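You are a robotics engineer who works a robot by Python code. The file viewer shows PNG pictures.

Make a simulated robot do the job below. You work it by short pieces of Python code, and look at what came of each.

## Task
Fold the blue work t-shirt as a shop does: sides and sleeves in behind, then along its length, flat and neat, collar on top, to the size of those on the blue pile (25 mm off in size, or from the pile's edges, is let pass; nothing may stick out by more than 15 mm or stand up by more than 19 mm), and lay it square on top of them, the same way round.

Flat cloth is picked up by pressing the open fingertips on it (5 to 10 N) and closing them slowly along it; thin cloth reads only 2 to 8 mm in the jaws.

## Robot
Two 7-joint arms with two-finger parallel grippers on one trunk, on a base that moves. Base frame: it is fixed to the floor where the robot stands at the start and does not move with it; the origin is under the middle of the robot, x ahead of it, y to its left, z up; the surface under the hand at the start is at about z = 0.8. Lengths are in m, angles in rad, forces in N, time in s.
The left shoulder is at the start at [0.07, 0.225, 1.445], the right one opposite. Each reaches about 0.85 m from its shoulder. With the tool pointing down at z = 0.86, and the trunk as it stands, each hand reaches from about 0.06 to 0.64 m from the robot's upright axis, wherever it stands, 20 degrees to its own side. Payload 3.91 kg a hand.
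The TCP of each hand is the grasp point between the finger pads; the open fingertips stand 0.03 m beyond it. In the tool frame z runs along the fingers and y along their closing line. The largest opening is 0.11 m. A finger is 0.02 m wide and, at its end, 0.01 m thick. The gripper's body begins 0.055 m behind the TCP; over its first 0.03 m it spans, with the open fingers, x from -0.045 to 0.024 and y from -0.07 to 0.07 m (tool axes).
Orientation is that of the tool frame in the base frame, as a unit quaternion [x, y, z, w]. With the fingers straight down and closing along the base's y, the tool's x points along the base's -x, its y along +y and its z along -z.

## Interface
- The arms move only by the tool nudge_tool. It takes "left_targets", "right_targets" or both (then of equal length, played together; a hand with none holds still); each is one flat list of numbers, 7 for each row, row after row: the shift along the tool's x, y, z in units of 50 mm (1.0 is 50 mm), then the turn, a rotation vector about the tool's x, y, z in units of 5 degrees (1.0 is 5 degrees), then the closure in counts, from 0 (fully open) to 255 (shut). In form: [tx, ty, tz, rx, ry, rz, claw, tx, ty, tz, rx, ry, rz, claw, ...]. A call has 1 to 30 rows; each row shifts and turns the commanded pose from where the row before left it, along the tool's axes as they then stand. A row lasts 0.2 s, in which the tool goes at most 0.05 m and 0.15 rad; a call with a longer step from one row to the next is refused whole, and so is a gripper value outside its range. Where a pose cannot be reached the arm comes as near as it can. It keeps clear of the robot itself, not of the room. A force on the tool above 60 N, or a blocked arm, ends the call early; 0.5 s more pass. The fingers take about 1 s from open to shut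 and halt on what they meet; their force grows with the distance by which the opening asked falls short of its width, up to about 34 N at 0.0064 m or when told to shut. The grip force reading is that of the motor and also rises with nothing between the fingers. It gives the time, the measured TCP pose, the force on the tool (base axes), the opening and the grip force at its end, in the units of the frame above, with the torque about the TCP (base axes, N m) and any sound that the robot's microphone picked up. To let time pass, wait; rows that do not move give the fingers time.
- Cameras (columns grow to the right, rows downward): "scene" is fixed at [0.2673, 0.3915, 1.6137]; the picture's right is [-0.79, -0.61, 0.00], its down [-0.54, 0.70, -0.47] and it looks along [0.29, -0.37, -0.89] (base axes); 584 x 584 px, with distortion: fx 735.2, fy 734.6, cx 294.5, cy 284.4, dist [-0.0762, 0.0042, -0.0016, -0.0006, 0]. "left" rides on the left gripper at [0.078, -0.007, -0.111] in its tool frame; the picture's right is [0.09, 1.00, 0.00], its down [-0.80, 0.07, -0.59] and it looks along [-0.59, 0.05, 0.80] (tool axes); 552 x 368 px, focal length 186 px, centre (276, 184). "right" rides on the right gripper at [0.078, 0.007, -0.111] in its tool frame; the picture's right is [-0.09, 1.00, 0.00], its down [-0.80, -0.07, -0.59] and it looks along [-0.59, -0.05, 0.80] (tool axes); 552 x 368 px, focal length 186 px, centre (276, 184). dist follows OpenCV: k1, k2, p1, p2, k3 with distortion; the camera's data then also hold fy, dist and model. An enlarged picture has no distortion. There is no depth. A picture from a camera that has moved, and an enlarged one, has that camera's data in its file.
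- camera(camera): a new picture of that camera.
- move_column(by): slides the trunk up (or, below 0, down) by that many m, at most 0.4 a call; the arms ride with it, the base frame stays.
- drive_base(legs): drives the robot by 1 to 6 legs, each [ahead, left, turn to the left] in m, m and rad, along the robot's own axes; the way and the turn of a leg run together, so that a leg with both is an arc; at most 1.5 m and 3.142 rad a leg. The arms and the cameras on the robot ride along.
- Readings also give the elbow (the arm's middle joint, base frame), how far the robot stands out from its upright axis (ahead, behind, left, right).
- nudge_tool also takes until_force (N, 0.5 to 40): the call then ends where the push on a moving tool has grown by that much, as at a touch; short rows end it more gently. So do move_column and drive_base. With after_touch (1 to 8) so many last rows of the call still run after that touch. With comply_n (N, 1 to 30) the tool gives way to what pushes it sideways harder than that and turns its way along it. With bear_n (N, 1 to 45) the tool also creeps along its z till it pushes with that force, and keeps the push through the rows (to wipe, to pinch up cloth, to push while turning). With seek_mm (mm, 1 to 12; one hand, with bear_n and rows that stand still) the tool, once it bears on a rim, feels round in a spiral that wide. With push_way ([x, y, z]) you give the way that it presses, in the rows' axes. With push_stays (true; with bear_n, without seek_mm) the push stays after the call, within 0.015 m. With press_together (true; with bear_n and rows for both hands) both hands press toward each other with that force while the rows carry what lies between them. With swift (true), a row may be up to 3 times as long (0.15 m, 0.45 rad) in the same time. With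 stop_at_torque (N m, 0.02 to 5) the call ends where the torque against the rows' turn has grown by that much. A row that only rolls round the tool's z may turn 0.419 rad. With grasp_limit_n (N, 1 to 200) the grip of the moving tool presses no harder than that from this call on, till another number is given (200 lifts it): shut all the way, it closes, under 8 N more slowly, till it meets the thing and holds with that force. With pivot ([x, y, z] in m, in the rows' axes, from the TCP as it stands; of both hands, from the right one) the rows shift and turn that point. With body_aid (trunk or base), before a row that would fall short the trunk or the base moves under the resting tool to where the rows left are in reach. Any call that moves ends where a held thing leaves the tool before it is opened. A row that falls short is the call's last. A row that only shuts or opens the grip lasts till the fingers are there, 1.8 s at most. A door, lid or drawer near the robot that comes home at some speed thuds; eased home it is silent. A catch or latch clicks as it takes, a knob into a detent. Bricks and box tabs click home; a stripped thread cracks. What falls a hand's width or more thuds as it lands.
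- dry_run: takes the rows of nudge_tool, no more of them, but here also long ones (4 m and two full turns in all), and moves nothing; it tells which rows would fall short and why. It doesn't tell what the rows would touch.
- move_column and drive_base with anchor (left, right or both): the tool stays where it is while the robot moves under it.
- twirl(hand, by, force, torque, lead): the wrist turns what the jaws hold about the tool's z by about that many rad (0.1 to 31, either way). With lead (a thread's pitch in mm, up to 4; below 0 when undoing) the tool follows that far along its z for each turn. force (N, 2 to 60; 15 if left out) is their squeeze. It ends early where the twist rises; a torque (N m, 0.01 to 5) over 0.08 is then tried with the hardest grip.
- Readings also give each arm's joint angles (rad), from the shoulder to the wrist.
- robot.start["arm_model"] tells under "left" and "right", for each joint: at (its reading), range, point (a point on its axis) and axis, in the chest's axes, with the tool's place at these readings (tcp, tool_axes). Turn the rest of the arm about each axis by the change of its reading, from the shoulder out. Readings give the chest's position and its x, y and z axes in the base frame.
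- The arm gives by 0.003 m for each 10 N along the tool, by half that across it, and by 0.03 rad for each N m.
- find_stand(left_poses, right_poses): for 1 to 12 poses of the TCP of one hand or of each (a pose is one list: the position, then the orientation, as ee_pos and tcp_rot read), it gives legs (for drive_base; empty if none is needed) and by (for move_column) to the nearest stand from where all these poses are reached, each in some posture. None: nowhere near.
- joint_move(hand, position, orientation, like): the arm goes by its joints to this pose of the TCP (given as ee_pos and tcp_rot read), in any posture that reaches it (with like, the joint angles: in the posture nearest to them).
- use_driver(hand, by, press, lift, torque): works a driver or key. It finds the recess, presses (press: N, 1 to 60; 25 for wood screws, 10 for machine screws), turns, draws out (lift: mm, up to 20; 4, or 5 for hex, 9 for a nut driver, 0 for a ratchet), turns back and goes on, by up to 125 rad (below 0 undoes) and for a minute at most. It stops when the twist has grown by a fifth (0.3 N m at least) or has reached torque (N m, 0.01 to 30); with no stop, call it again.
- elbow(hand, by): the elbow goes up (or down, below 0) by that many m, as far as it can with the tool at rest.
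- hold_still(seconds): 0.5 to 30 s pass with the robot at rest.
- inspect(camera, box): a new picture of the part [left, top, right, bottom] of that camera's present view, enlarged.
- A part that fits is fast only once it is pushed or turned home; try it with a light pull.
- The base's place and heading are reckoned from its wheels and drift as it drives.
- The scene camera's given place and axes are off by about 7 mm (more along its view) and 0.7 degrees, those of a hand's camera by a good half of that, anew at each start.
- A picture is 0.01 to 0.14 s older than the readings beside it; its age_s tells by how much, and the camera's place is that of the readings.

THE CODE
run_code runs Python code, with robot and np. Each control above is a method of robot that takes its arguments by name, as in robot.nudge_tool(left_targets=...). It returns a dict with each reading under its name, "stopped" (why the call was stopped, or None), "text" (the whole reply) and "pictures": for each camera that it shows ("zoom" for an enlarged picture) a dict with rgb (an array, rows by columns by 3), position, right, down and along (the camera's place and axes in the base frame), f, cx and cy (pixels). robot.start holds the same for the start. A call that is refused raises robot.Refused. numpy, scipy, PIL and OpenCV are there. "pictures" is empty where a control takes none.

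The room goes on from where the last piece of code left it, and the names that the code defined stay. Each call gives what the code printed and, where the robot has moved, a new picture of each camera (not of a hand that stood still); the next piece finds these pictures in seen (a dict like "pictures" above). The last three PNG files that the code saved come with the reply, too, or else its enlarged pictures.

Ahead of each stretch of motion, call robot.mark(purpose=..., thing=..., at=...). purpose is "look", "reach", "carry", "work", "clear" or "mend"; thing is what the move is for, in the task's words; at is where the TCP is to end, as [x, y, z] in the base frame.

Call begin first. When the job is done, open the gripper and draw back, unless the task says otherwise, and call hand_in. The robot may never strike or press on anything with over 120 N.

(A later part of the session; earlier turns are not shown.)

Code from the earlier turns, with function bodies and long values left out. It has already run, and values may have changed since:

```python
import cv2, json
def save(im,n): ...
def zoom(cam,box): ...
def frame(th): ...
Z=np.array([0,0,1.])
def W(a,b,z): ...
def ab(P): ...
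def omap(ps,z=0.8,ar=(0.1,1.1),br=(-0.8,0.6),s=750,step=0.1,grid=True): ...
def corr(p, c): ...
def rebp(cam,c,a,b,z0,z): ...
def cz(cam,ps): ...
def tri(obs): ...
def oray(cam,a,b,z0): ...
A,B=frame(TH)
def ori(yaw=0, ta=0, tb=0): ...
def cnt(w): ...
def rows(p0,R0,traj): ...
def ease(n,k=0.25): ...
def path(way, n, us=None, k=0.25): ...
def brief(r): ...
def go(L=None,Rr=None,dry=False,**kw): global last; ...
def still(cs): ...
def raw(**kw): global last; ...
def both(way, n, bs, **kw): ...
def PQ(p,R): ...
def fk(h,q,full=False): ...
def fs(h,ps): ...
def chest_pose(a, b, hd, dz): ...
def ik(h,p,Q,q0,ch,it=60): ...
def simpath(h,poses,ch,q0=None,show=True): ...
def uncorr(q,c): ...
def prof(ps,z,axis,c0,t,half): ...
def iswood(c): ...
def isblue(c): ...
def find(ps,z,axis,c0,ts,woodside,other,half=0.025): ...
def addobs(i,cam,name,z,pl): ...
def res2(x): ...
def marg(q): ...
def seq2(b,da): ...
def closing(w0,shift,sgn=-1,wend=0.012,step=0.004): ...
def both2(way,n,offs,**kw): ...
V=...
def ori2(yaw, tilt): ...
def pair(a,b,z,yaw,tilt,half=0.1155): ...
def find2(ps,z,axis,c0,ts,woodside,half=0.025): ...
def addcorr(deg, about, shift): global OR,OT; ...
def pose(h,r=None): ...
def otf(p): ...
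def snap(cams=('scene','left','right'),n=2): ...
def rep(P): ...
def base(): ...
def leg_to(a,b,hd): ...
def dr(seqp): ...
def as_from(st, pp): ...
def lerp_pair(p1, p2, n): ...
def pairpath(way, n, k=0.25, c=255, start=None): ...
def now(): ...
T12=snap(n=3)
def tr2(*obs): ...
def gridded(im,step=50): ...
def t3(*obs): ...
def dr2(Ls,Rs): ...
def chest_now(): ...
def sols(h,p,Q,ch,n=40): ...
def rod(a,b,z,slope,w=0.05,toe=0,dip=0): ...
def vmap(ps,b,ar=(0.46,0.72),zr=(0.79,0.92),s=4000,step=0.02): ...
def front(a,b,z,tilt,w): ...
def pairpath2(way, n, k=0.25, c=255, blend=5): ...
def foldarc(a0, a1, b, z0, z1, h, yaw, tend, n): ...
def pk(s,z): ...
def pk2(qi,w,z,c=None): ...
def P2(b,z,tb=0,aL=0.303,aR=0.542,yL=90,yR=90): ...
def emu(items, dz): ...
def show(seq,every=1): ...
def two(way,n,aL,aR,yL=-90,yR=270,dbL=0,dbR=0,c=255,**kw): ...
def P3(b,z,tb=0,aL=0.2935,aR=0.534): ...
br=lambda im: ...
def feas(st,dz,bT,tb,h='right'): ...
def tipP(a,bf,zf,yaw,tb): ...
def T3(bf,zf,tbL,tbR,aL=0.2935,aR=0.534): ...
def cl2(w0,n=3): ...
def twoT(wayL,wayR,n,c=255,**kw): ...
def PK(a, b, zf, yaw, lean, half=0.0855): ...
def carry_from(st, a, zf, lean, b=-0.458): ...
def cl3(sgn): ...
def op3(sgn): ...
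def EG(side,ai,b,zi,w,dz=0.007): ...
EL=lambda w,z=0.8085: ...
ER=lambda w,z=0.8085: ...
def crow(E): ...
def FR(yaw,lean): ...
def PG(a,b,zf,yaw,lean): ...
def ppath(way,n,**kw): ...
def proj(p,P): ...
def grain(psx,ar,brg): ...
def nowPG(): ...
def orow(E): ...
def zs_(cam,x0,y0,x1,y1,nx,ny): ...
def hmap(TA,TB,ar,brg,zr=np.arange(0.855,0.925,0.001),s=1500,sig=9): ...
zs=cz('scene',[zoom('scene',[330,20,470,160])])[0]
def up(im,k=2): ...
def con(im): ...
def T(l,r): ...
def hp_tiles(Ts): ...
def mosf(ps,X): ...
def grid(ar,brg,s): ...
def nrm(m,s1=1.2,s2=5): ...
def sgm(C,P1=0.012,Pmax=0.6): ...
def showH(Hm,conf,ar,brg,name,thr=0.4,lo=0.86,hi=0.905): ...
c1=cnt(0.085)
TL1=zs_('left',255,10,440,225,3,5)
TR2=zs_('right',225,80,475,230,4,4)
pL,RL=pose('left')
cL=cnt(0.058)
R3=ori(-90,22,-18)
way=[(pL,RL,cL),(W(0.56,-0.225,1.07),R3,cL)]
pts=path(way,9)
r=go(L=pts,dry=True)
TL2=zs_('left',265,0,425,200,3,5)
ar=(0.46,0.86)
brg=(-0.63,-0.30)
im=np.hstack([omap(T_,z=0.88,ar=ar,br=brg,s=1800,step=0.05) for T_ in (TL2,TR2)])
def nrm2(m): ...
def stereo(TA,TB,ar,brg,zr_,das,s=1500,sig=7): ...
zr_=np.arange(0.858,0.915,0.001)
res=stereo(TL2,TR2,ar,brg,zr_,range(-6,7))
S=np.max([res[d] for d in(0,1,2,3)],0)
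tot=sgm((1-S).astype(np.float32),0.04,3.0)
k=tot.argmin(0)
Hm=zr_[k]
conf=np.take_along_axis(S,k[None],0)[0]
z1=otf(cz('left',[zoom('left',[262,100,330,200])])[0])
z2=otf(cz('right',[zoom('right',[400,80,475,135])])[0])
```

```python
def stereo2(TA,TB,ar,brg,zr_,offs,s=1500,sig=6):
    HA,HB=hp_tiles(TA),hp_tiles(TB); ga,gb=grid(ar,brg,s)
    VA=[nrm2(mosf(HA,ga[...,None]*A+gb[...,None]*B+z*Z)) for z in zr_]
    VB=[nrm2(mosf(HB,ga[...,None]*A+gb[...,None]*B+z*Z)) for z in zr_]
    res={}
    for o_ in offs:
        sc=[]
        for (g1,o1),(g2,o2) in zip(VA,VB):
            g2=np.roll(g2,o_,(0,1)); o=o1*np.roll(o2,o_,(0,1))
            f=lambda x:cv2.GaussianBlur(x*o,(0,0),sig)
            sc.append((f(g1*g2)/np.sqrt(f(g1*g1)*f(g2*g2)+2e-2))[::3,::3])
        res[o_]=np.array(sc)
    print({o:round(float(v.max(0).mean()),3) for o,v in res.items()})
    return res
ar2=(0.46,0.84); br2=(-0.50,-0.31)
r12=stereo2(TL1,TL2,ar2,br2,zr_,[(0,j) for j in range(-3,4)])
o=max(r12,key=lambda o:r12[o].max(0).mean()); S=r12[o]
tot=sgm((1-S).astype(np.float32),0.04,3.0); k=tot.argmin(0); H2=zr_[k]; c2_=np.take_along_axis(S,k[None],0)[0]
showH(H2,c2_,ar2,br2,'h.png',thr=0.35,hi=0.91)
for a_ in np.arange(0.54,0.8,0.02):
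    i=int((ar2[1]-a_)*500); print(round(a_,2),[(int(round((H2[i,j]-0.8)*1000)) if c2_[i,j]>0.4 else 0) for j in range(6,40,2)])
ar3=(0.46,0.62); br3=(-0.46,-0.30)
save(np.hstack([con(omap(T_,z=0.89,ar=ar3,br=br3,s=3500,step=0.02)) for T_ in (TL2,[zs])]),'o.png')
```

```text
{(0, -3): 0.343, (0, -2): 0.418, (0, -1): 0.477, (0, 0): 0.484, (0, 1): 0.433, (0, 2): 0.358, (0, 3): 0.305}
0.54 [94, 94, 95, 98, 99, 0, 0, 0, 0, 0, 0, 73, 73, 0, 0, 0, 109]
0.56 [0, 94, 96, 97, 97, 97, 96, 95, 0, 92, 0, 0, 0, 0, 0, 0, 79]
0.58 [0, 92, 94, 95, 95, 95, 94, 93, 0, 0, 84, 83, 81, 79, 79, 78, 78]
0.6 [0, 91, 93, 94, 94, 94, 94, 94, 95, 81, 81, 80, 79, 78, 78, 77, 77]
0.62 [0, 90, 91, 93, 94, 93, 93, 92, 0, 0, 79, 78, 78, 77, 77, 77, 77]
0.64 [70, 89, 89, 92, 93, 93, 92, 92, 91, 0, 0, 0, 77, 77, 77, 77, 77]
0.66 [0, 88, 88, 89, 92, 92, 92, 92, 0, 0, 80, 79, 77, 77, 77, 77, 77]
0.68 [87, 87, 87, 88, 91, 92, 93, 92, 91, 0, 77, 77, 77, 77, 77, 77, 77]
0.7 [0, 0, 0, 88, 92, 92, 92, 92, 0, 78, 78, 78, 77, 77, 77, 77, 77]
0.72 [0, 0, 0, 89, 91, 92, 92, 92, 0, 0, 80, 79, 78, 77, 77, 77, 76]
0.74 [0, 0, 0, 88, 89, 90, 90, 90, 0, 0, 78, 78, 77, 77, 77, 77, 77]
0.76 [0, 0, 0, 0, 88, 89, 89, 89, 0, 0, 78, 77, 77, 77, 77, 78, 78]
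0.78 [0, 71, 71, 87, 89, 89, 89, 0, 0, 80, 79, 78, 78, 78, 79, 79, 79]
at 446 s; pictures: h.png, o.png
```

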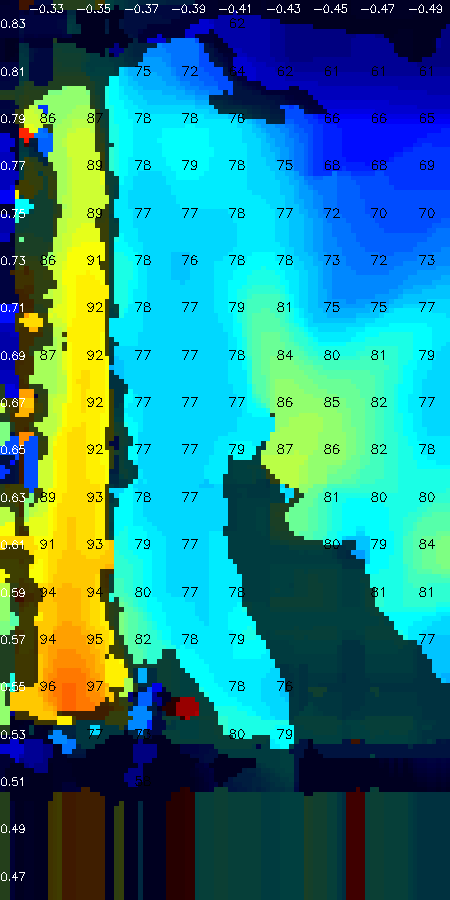

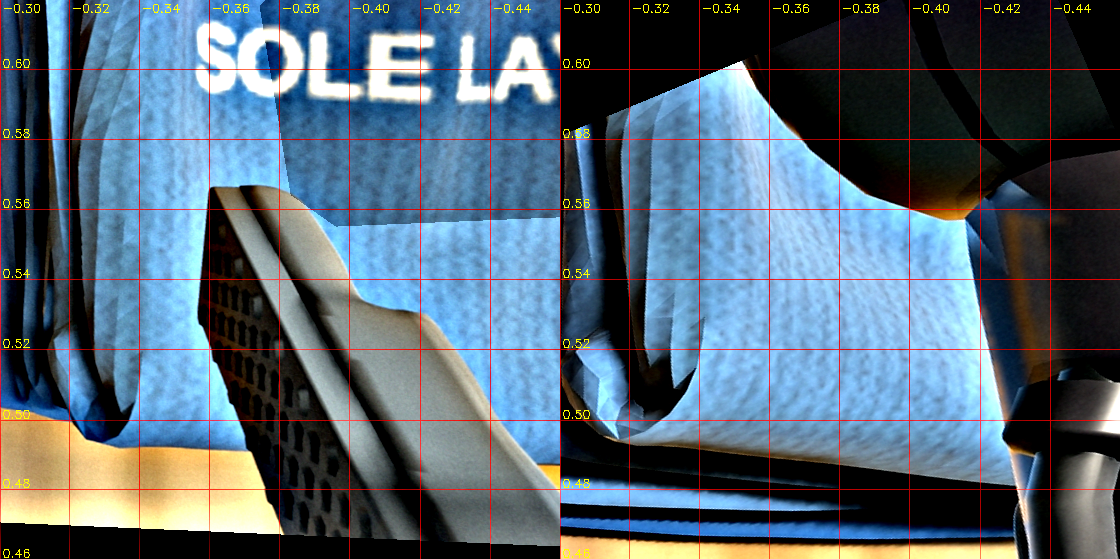

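```python
def ispic(p): return isinstance(p,dict) and 'rgb' in p and 'position' in p
for k_,v in list(globals().items()):
    try:
        if k_.startswith('_'): continue
        if ispic(v): print(k_,'pic',np.round(ab(np.array(v['position'])),2),round(v['f']))
        elif isinstance(v,list) and v and ispic(v[0]): print(k_,'list',len(v),np.round(ab(np.array(v[0]['position'])),2))
        elif isinstance(v,dict) and v and not 'text' in v:
            d={kk:np.round(ab(np.array((vv[0] if isinstance(vv,list) else vv)['position'])),2).tolist() for kk,vv in v.items() if ispic(vv) or (isinstance(vv,list) and vv and ispic(vv[0]))}
            if d: print(k_,d)
    except Exception as e: pass
```

```text
seen {'scene': [0.36, 0.31, 1.61], 'right': [0.54, -0.72, 1.14], 'left': [0.6, -0.2, 1.19]}
P0 {'scene': [0.36, 0.31, 1.61], 'right': [0.34, -0.12, 1.15], 'left': [0.48, 0.29, 1.18]}
z1 pic [ 0.59 -0.18  1.2 ] 685
z2 pic [ 0.56 -0.71  1.14] 1246
z3 pic [0.27 0.44 1.01] 321
T0 {'scene': [0.36, 0.31, 1.61], 'left': [0.48, 0.29, 1.18], 'right': [0.34, -0.12, 1.15]}
za pic [0.28 0.44 1.18] 428
zb pic [0.36 0.31 1.61] 2870
zc pic [0.36 0.31 1.61] 3808
TC {'scene': [0.36, 0.31, 1.62], 'left': [0.48, 0.29, 1.19], 'right': [0.34, -0.12, 1.15]}
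T1 {'scene': [0.36, 0.31, 1.62], 'left': [0.43, 0.43, 1.0], 'right': [0.45, -0.18, 0.99]}
T2 {'scene': [0.36, 0.31, 1.62], 'left': [0.46, 0.44, 1.05], 'right': [0.48, -0.18, 1.05]}
PS3 list 2 [0.36 0.31 1.62]
sn {'scene': [0.36, 0.32, 1.62], 'right': [0.35, 0.15, 1.1], 'left': [0.34, 0.34, 1.1]}
T4 {'scene': [0.36, 0.31, 1.62], 'left': [0.19, 0.44, 0.94], 'right': [0.21, -0.18, 0.94]}
ps {'scene': [0.36, 0.31, 1.61], 'left': [0.74, -0.28, 1.18], 'right': [0.74, -0.65, 1.15]}
T5 {'scene': [0.36, 0.32, 1.62], 'left': [0.31, 0.44, 1.04], 'right': [0.32, -0.18, 1.03]}
T6 {'scene': [0.36, 0.32, 1.62], 'left': [0.54, 0.44, 0.98], 'right': [0.56, -0.17, 0.97]}
T7 {'scene': [0.36, 0.32, 1.62], 'left': [0.28, 0.45, 1.19], 'right': [0.3, -0.17, 1.18]}
PR7 list 1 [ 0.3  -0.17  1.18]
T8 {'scene': [0.36, 0.32, 1.62], 'left': [0.56, 0.45, 0.96], 'right': [0.57, -0.17, 0.95]}
T9 {'scene': [0.36, 0.32, 1.62], 'left': [0.53, 0.41, 1.05], 'right': [0.54, -0.13, 1.05]}
V {'s0': [0.36, 0.32, 1.62], 'l0': [0.48, 0.3, 1.19], 'r0': [0.35, -0.12, 1.15], 'r3': [0.58, -0.18, 1.21], 'r2': [0.48, -0.18, 1.05], 'r7': [0.3, -0.17, 1.18]}
T10 {'scene': [0.36, 0.32, 1.62], 'left': [0.12, 0.47, 1.05], 'right': [0.53, 0.11, 1.05]}
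T11 {'scene': [0.36, 0.32, 1.62], 'left': [0.22, 0.05, 0.99], 'right': [0.45, 0.06, 0.98]}
T12 {'scene': [0.36, 0.32, 1.62], 'left': [0.42, -0.27, 1.31], 'right': [0.59, -0.43, 1.32]}
T13 {'scene': [0.36, 0.32, 1.62], 'left': [0.39, -0.26, 0.95], 'right': [0.4, -0.5, 0.96]}
PS13 list 2 [0.36 0.32 1.62]
ZL pic [ 0.61 -0.23  0.92] 403
ZS pic [0.36 0.32 1.62] 3501
ZR pic [ 0.4  -0.5   0.96] 343
ZL2 pic [ 0.39 -0.26  0.95] 914
ZS2 pic [0.36 0.32 1.62] 3808
ZR2 pic [ 0.4  -0.5   0.96] 571
ZR3 pic [ 0.4  -0.5   0.96] 571
T14 {'scene': [0.36, 0.32, 1.62], 'left': [0.45, -0.18, 1.1]}
PS14 list 2 [0.36 0.32 1.62]
ZLa pic [ 0.61 -0.13  0.92] 571
ZLb pic [ 0.61 -0.13  0.92] 605
PS15 list 2 [0.36 0.32 1.62]
T16 {'left': [0.51, 0.14, 1.32], 'right': [0.56, -0.05, 1.33]}
T17 {'scene': [0.36, 0.32, 1.62], 'left': [0.23, 0.35, 1.05], 'right': [0.25, 0.15, 1.04]}
sp pic [0.36 0.32 1.62] 715
zl pic [ 0.74 -0.26  1.18] 319
zr pic [ 0.56 -0.71  1.14] 321
z4 pic [ 0.19 -0.31  0.92] 457
zs pic [0.36 0.32 1.62] 2995
S_ pic [0.36 0.32 1.62] 3882
R_ pic [0.52 0.48 0.98] 186
zs2 pic [0.36 0.32 1.62] 4210
zr2 pic [0.61 0.4  1.06] 312
zl2 pic [0.37 0.41 1.07] 312
L_ pic [0.31 0.48 0.99] 186
TL list 15 [ 0.73 -0.26  1.18]
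TR list 15 [ 0.75 -0.63  1.15]
HL list 15 [ 0.73 -0.26  1.18]
HR list 15 [ 0.75 -0.63  1.15]
TL1 list 15 [ 0.74 -0.26  1.18]
TR2 list 16 [ 0.56 -0.71  1.14]
TL2 list 15 [ 0.59 -0.18  1.2 ]
at 446 s; pictures: none, as the robot has not moved
```

```python
arP=(0.44,0.88); brP=(-0.66,-0.28)
ims=[omap(x,z=0.858,ar=arP,br=brP,s=1100,step=0.05) for x in (T12['right'],T12['left'],V['r3'])]
ims2=[omap(x,z=0.858,ar=arP,br=brP,s=1100,step=0.05) for x in (V['r7'],V['r0'],V['s0'])]
save(np.vstack([np.hstack(ims),np.hstack(ims2)]),'o.png')
```

```text
at 446 s; pictures: o.png
```

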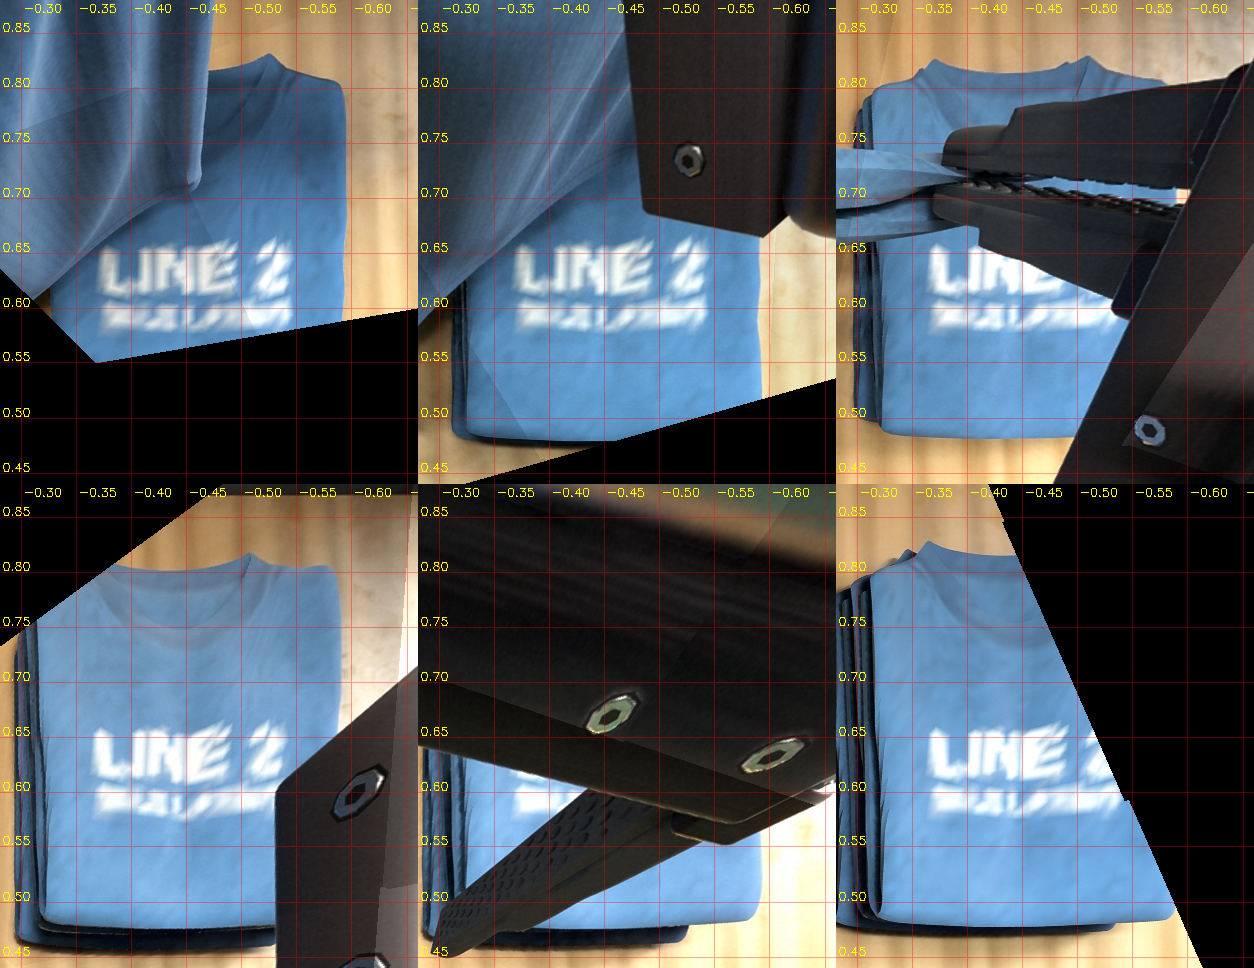

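```python
pL,RL=pose('left'); R4=ori(0,0,0); c4=cnt(0.085)
way=[(pL,RL,cL),(W(0.57,-0.335,0.975),R4,c4),(W(0.572,-0.347,0.942),R4,c4)]
pts=path(way,16,us=[0,0.85,1])
r=go(L=pts,dry=True)
_=simpath('left',[(p,R) for p,R,c in pts[3::4]]+[(W(0.572,-0.337,0.906),R4)],chest_now())
if 'every row' in r['text']:
    robot.mark(purpose='reach',thing='left side fold of the folded t-shirt',at=rep(way[-1][0]))
    go(L=pts)
    zl=otf(cz('left',[zoom('left',[130,60,430,220])])[0]); save(gridded(br(up(zl['rgb']))),'l.png')
```

```text
every row is in reach
   left [ 0.56 -0.26  1.06] q [ 1.98  0.91 -1.91  2.25 -1.2  -0.15  0.33] err 0.000 elbow [0.42 0.07 1.35]
   left [ 0.57 -0.3   1.03] q [ 1.89  0.61 -1.9   2.02 -1.28 -0.04  0.94] err 0.000 elbow [ 0.47 -0.01  1.35]
   left [ 0.57 -0.33  0.98] q [ 1.74  0.43 -1.88  1.74 -1.31  0.08  1.38] err 0.000 elbow [ 0.5  -0.06  1.32]
   left [ 0.57 -0.35  0.94] q [ 1.65  0.36 -1.9   1.63 -1.27  0.05  1.42] err 0.000 elbow [ 0.5  -0.08  1.29]
   left [ 0.57 -0.34  0.91] q [ 1.58  0.38 -1.93  1.6  -1.21 -0.    1.38] err 0.000 elbow [ 0.5  -0.08  1.27]
t=450.1 stopped=None
 left: ab=[ 0.5724 -0.3464  0.9414] z^=[ 0.   -0.01 -1.  ] x^=[ 0.    1.   -0.01] F=[2.6 0.1 2.9] w=0.0851 g=0.1 q=[1.731, 0.346, -1.998, 1.676, -1.178, 0.106, 1.475] elb=[ 0.51 -0.1   1.31]
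 right: ab=[ 0.6197 -0.6164  1.0593] z^=[ 0.47  0.13 -0.87] x^=[-0.   -0.99 -0.14] F=[ 1.1  0.1 -0.9] w=0.0847 g=0.1 q=[0.347, -0.161, 0.068, 1.979, 0.173, -1.861, -1.899] elb=[ 0.25 -0.54  1.  ]
at 450 s; pictures: scene, left, l.png
```

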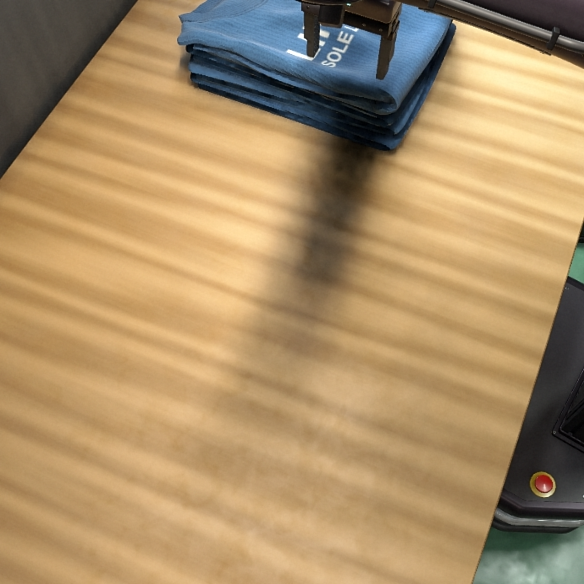

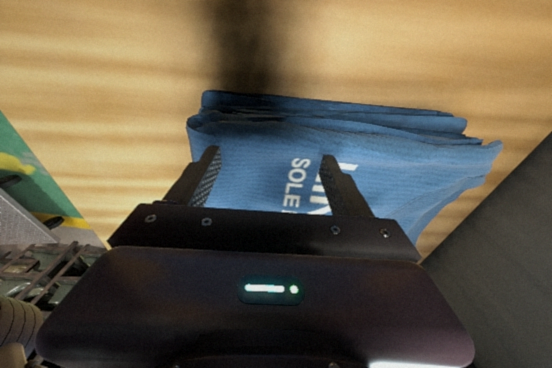

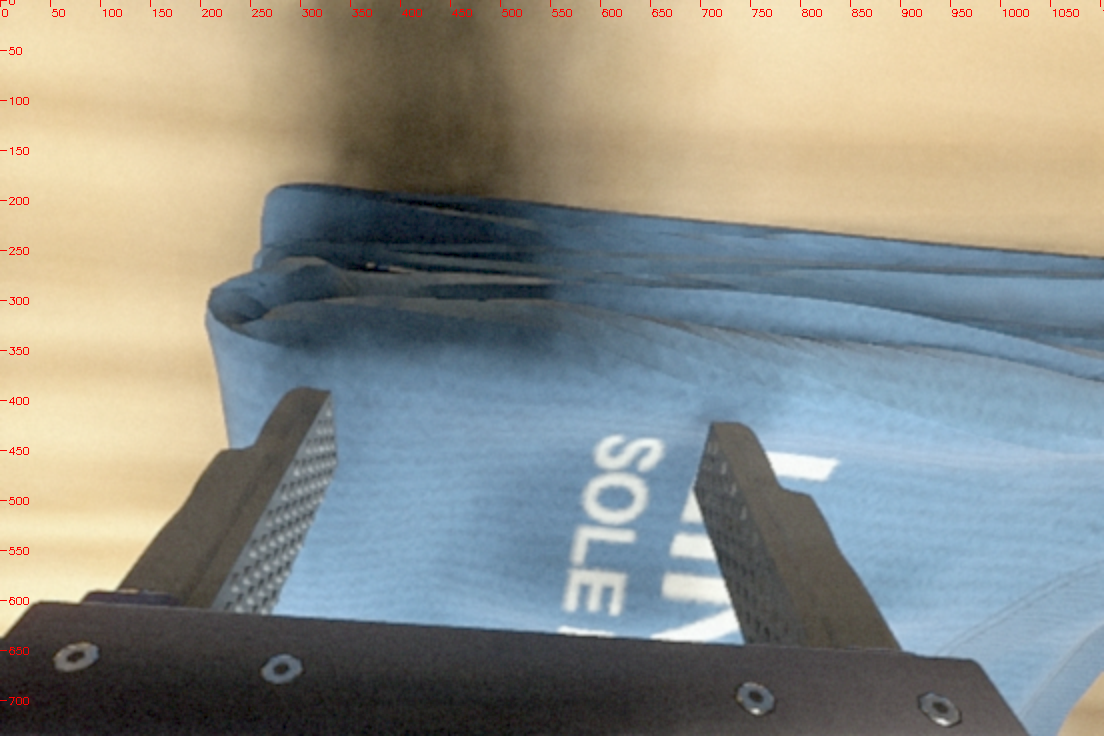

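```python
SB=cz('scene',[zoom('scene',[270,20,430,160])])[0]; TL3=zs_('left',180,85,510,215,4,2)
robot.mark(purpose='work',thing='flatten the left side fold of the folded t-shirt',at=rep(W(0.572,-0.338,0.901)))
pL,RL=pose('left')
way=[(pL,RL,c4),(W(0.572,-0.347,0.910),R4,c4),(W(0.572,-0.338,0.905),R4,c4),(W(0.572,-0.338,0.9005),R4,c4)]
pts=path(way,14,us=[0,0.45,0.82,1]); pts+=[pts[-1]]*2
go(L=pts)
SM=cz('scene',[zoom('scene',[270,20,430,160])])[0]
save(np.hstack([SB['rgb'],SM['rgb']]),'s.png')
zl=otf(cz('left',[zoom('left',[130,60,430,220])])[0]); save(gridded(br(up(zl['rgb']))),'l.png')
```

```text
t=453.4 stopped=None
 left: ab=[ 0.5716 -0.3382  0.9014] z^=[-0.  0. -1.] x^=[0. 1. 0.] F=[ 4.6 -0.3  3.5] w=0.0851 g=0.0 q=[1.653, 0.342, -2.039, 1.632, -1.129, 0.051, 1.44] elb=[ 0.52 -0.1   1.29]
 right: ab=[ 0.6197 -0.6165  1.0592] z^=[ 0.47  0.12 -0.87] x^=[-0.   -0.99 -0.14] F=[ 1.4  0.1 -1. ] w=0.0847 g=0.1 q=[0.347, -0.161, 0.068, 1.979, 0.173, -1.861, -1.899] elb=[ 0.25 -0.54  1.  ]
at 453 s; pictures: scene, left, s.png, l.png
```

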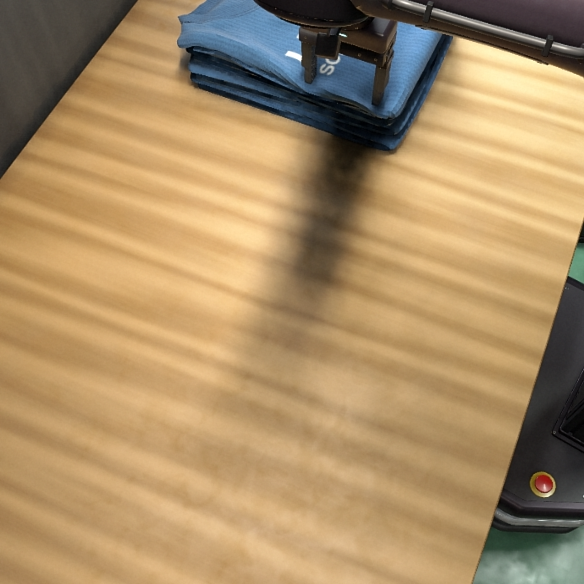

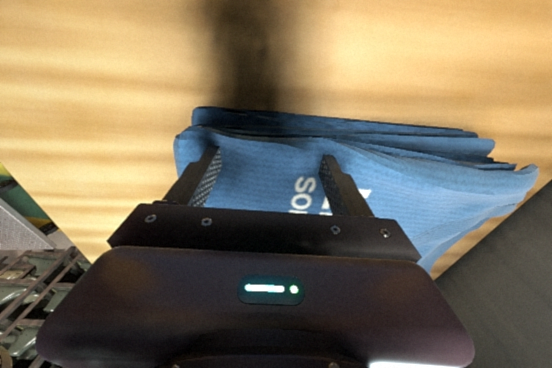

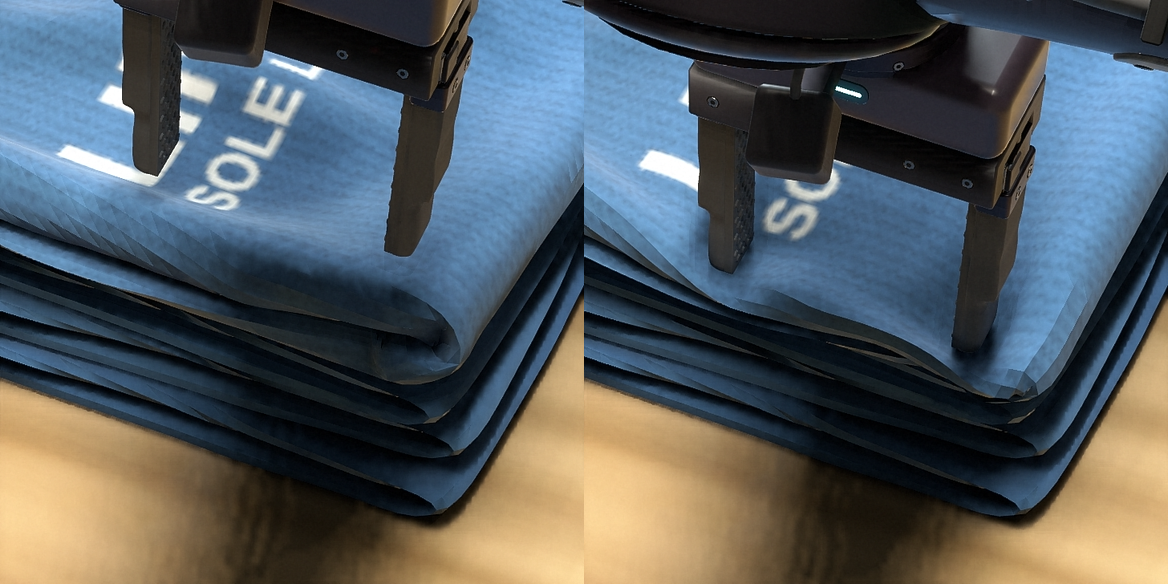

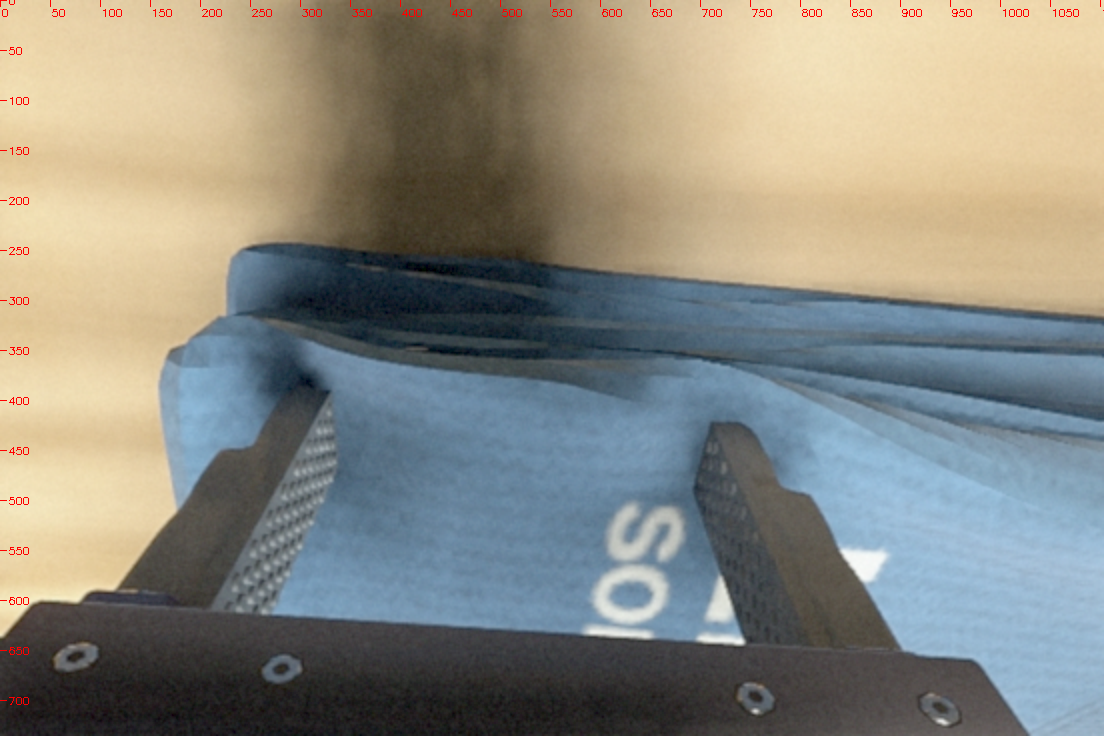

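```python
robot.mark(purpose='clear',thing='left side fold of the folded t-shirt',at=rep(W(0.572,-0.338,0.965)))
pL,RL=pose('left')
pts=path([(pL,RL,c4),(W(0.572,-0.338,0.965),R4,c4)],8)
go(L=pts)
SA=cz('scene',[zoom('scene',[270,20,430,160])])[0]
save(np.hstack([SB['rgb'],SA['rgb']]),'s.png')
zl=otf(cz('left',[zoom('left',[130,60,430,220])])[0]); save(gridded(br(up(zl['rgb']))),'l.png')
```

```text
t=455.3 stopped=None
 left: ab=[ 0.5721 -0.338   0.9649] z^=[-0.  0. -1.] x^=[-0.01  1.    0.  ] F=[ 2.9 -0.   0.6] w=0.0851 g=0.1 q=[1.77, 0.379, -1.97, 1.71, -1.225, 0.136, 1.485] elb=[ 0.51 -0.09  1.32]
 right: ab=[ 0.6196 -0.6163  1.0593] z^=[ 0.47  0.12 -0.87] x^=[-0.   -0.99 -0.14] F=[ 2.4 -0.3 -1.8] w=0.0847 g=0.1 q=[0.346, -0.161, 0.07, 1.979, 0.173, -1.857, -1.901] elb=[ 0.25 -0.54  1.  ]
at 455 s; pictures: scene, left, s.png, l.png
```

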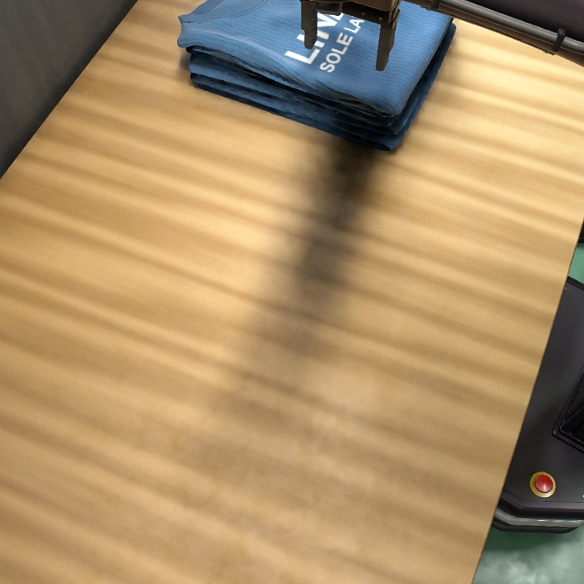

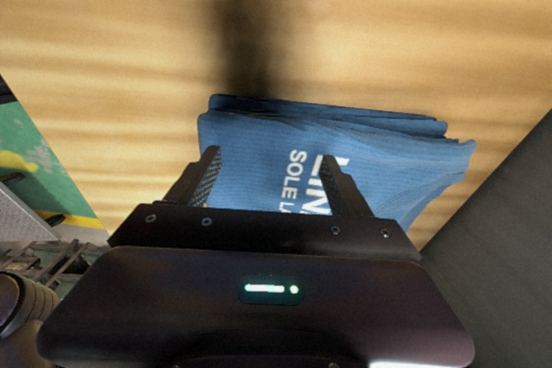

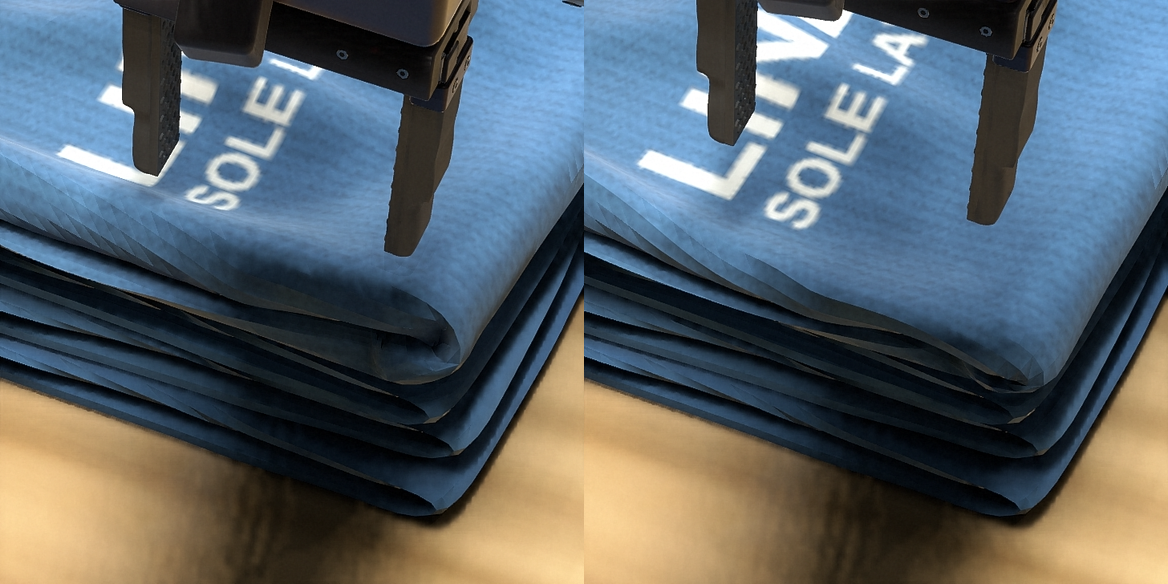

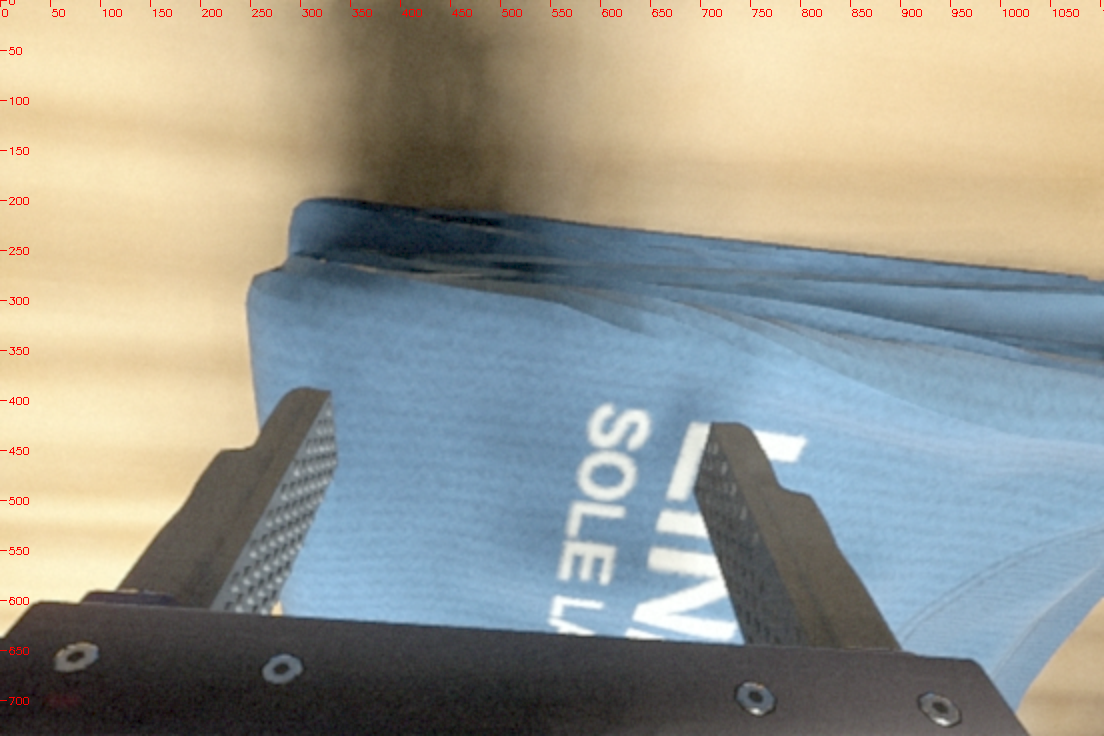

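```python
pL,RL=pose('left'); pR,RR=pose('right')
wl=[(pL,RL,c4),(W(0.66,-0.345,0.962),R4,c4),(W(0.728,-0.349,0.94),R4,c4),(W(0.73,-0.349,0.908),R4,c4),(W(0.73,-0.341,0.904),R4,c4),(W(0.73,-0.341,0.9005),R4,c4)]
us=[0,0.25,0.5,0.72,0.9,1]
PLs=path(wl,24,us=us); go(L=PLs,dry=True)
R5=ori(180,0,0)
wr=[(pR,RR,c1),(W(0.59,-0.603,0.99),ori(180,16,4),c1),(W(0.562,-0.594,0.94),R5,c1),(W(0.56,-0.593,0.912),R5,c1),(W(0.56,-0.594,0.905),R5,c1),(W(0.56,-0.594,0.901),R5,c1)]
PRs=path(wr,24,us=us); go(Rr=PRs,dry=True)
_=simpath('right',[(p,R) for p,R,c in PRs[3::4]],chest_now())
print(robot.start['arm_model']['right'].keys() if isinstance(robot.start['arm_model']['right'],dict) else '')
```

```text
every row is in reach
right hand would fall short: row 12 (row 12: joint 6 at its end (1 is at the shoulder); short by 0.005 m and 0.035 rad; another posture of the arm reaches the last pose; with body_aid the robot looks for a place from which the rows are in reach)
   right [ 0.61 -0.61  1.03] q [ 0.3  -0.12  0.02  1.94  0.16 -1.86 -1.85] err 0.000 elbow [ 0.25 -0.55  1.  ]
   right [ 0.58 -0.6   0.98] q [ 0.25 -0.04 -0.07  1.89  0.14 -1.91 -1.77] err 0.000 elbow [ 0.23 -0.57  0.99]
   right [ 0.56 -0.59  0.94] q [ 0.25 -0.02 -0.1   1.77  0.   -1.99 -1.63] err 0.013 elbow [ 0.23 -0.58  0.99]
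   right [ 0.56 -0.59  0.91] q [ 0.22 -0.02 -0.1   1.74  0.   -1.95 -1.62] err 0.009 elbow [ 0.22 -0.57  0.99]
   right [ 0.56 -0.59  0.9 ] q [ 0.21 -0.02 -0.1   1.73 -0.   -1.93 -1.63] err 0.000 elbow [ 0.22 -0.58  0.99]
   right [ 0.56 -0.59  0.9 ] q [ 0.2  -0.02 -0.1   1.72 -0.   -1.92 -1.63] err 0.000 elbow [ 0.22 -0.57  0.99]
dict_keys(['at', 'range', 'point', 'axis', 'slides', 'tcp', 'tool_axes'])
at 455 s; pictures: scene
```

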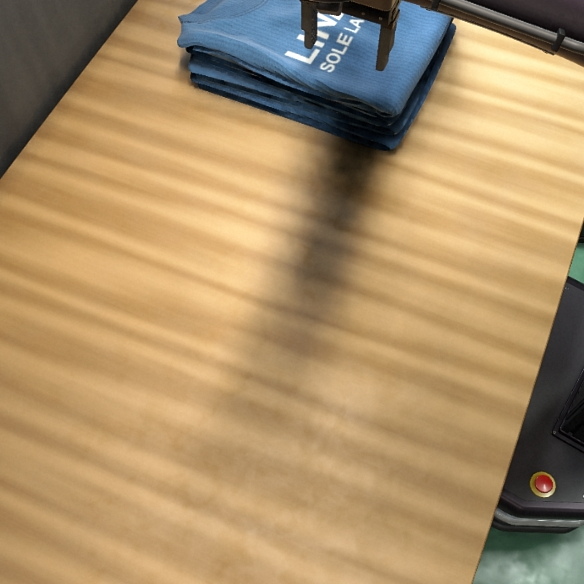

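```python
R5=ori(180,1.5,0)
wr=[(pR,RR,c1),(W(0.592,-0.603,0.99),ori(180,17,4),c1),(W(0.566,-0.592,0.942),ori(180,6,0),c1),(W(0.563,-0.590,0.914),R5,c1),(W(0.563,-0.590,0.905),R5,c1),(W(0.563,-0.590,0.9015),R5,c1)]
PRs=path(wr,24,us=us); PRs+=[PRs[-1]]*2; PLs2=PLs+[PLs[-1]]*2
r=go(L=PLs2,Rr=PRs,dry=True)
if 'every row' in r['text']:
    robot.mark(purpose='work',thing='press the side folds of the folded t-shirt flat',at=rep(wr[-1][0]))
    go(L=PLs2,Rr=PRs)
    zl=otf(cz('left',[zoom('left',[60,60,430,220])])[0]); save(gridded(br(up(zl['rgb']))),'l.png')
    zr=otf(cz('right',[zoom('right',[100,60,430,220])])[0]); save(gridded(up(zr['rgb'])),'r.png')
```

```text
every row is in reach
t=461.3 stopped=None
 left: ab=[ 0.7306 -0.3411  0.901 ] z^=[ 0.01 -0.   -1.  ] x^=[ 0.  1. -0.] F=[ 2.4 -1.8  2.5] w=0.0851 g=0.0 q=[1.576, 0.038, -2.166, 0.784, -1.122, 0.407, 0.997] elb=[ 0.51 -0.19  1.27]
 right: ab=[ 0.5629 -0.5898  0.9018] z^=[ 0.03 -0.   -1.  ] x^=[-0. -1.  0.] F=[ 1.3 -1.   1.9] w=0.0847 g=0.0 q=[0.187, 0.01, -0.15, 1.752, 0.108, -1.904, -1.684] elb=[ 0.2  -0.58  0.98]
at 461 s; pictures: scene, right, left, l.png, r.png
```

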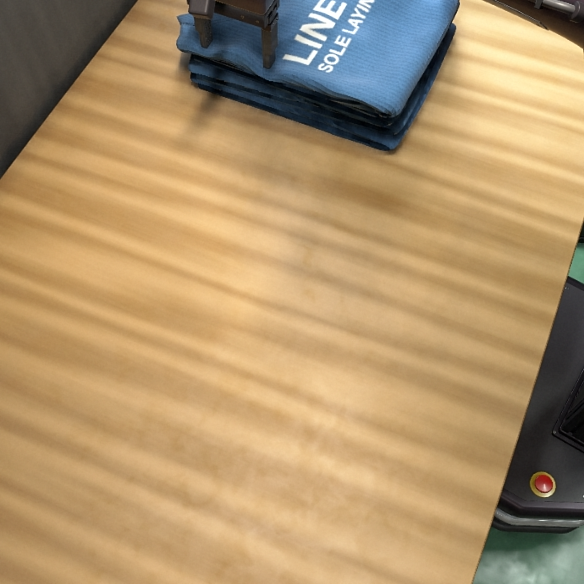

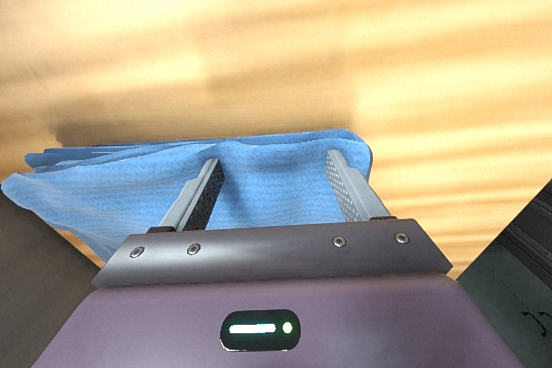

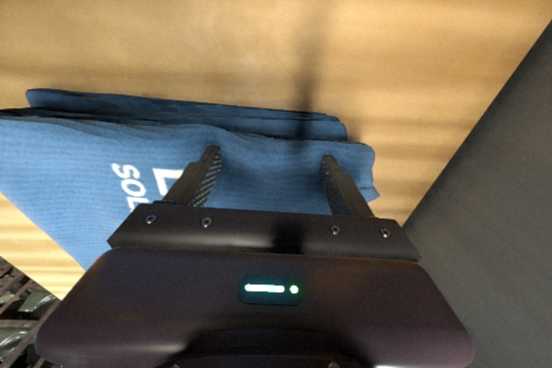

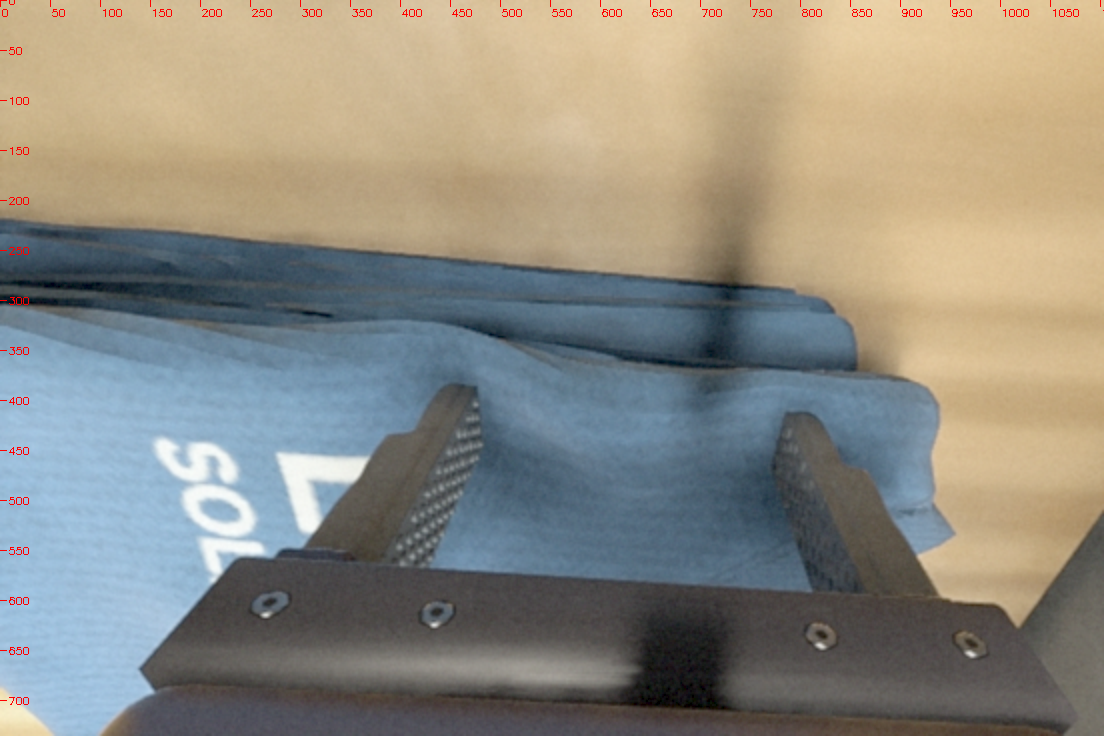

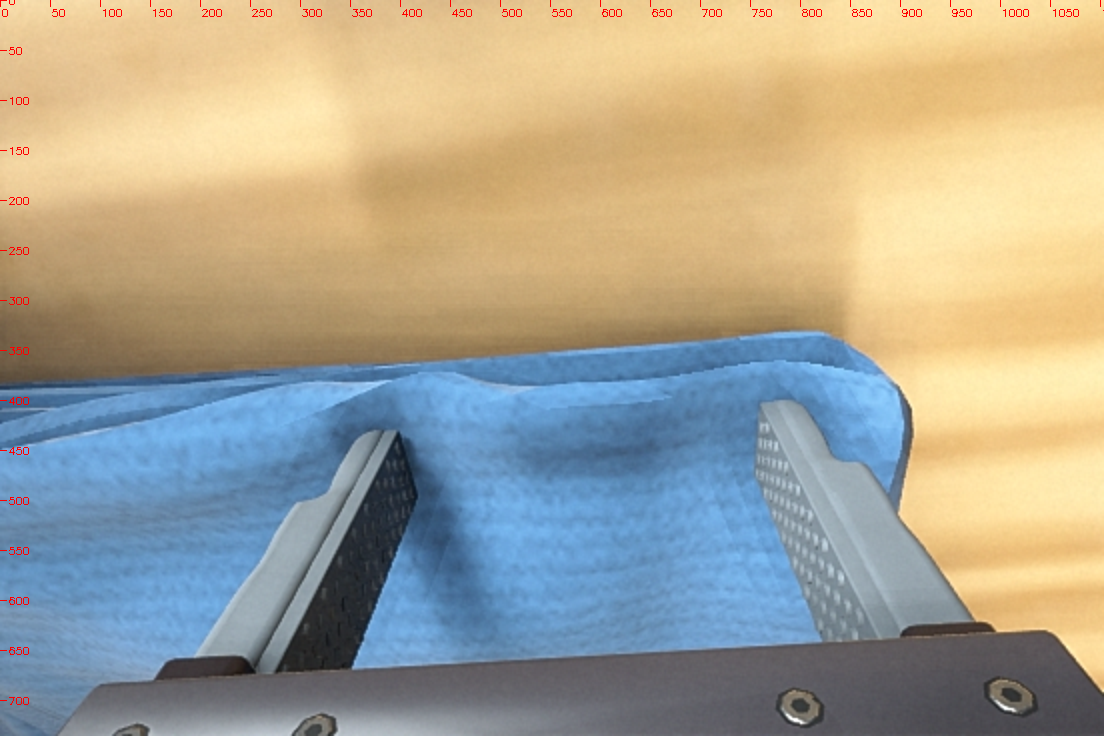

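```python
pL,RL=pose('left'); pR,RR=pose('right')
us=[0,0.28,0.62,1]
wl=[(pL,RL,c4),(W(0.73,-0.341,0.94),RL,c4),(W(0.69,-0.33,1.04),ori(0,6,-8),c4),(W(0.63,-0.31,1.14),ori(0,14,-19),c4)]
wr=[(pR,RR,c1),(W(0.565,-0.590,0.94),ori(180,6,0),c1),(W(0.595,-0.605,1.03),ori(180,25,8),c1),(W(0.64,-0.63,1.12),ori(180,36,20),c1)]
PLs=path(wl,16,us=us); PRs=path(wr,16,us=us)
r=go(L=PLs,Rr=PRs,dry=True)
if 'every row' in r['text']:
    robot.mark(purpose='clear',thing='folded t-shirt on the pile',at=rep(wr[-1][0]))
    go(L=PLs,Rr=PRs)
```

```text
every row is in reach
t=466.0 stopped=None
 left: ab=[ 0.6288 -0.311   1.14  ] z^=[ 0.24 -0.31 -0.92] x^=[-0.    0.95 -0.32] F=[ 2.6 -0.   2.1] w=0.0851 g=0.0 q=[2.046, 0.764, -1.796, 1.911, -1.173, 0.185, 1.415] elb=[0.46 0.02 1.38]
 right: ab=[ 0.6407 -0.6306  1.1191] z^=[ 0.58  0.28 -0.76] x^=[ 0.   -0.94 -0.35] F=[ 3.6 -0.7 -0.7] w=0.0847 g=0.0 q=[0.529, -0.195, 0.148, 1.929, 0.588, -1.934, -2.22] elb=[ 0.3  -0.55  1.03]
at 466 s; pictures: scene, right, left
```

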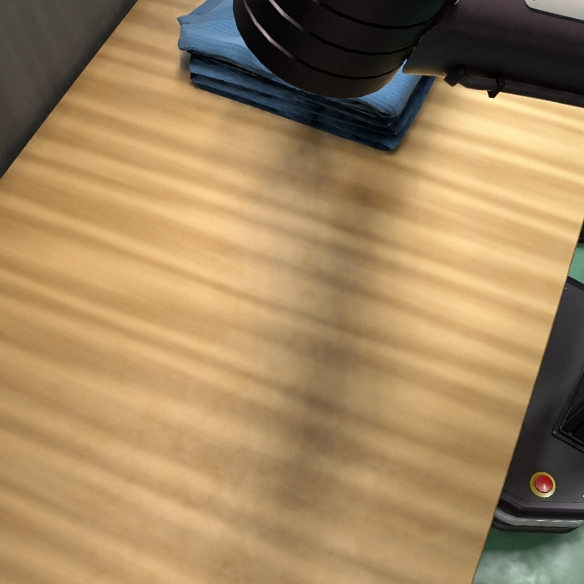

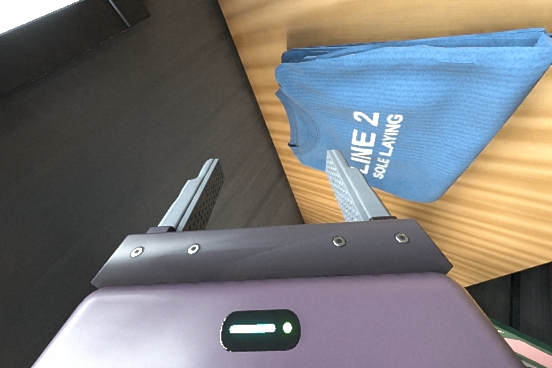

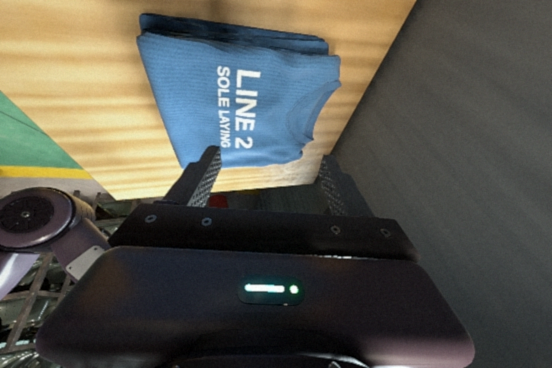

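```python
TL4=zs_('left',130,8,350,175,4,4); TR4=zs_('right',270,22,552,208,4,4)
ar=(0.46,0.86); brg=(-0.63,-0.30)
zl=otf(cz('left',[zoom('left',[120,5,370,178])])[0]); zr=otf(cz('right',[zoom('right',[262,18,552,212])])[0])
save(np.hstack([omap(T_,z=0.875,ar=ar,br=(-0.64,-0.29),s=1700,step=0.05) for T_ in (TL4,TR4)]),'o.png')
zr_=np.arange(0.852,0.912,0.001)
res=stereo(TL4,TR4,ar,brg,zr_,range(-3,6))
bd=max(res,key=lambda d:res[d].max(0).mean())
S=np.max([res[d] for d in res if abs(d-bd)<=1],0)
tot=sgm((1-S).astype(np.float32),0.04,3.0); k=tot.argmin(0); Hm=zr_[k]; conf=np.take_along_axis(S,k[None],0)[0]
showH(Hm,conf,ar,brg,'h.png',thr=0.35,hi=0.91)
print(np.percentile(Hm[conf>0.45],[5,25,50,75,95,99,99.9]))
save(np.vstack([br(up(zl['rgb'])),up(zr['rgb'])]),'l.png')
```

```text
-3 [0.409, 0.56, 0.645, 0.494]
-2 [0.361, 0.446, 0.532, 0.346]
-1 [0.289, 0.34, 0.425, 0.27]
0 [0.272, 0.321, 0.368, 0.247]
1 [0.265, 0.318, 0.319, 0.229]
2 [0.253, 0.319, 0.29, 0.219]
3 [0.24, 0.314, 0.274, 0.216]
4 [0.229, 0.307, 0.27, 0.221]
5 [0.225, 0.303, 0.277, 0.22]
[0.861 0.876 0.879 0.884 0.889 0.891 0.891]
at 466 s; pictures: o.png, h.png, l.png
```

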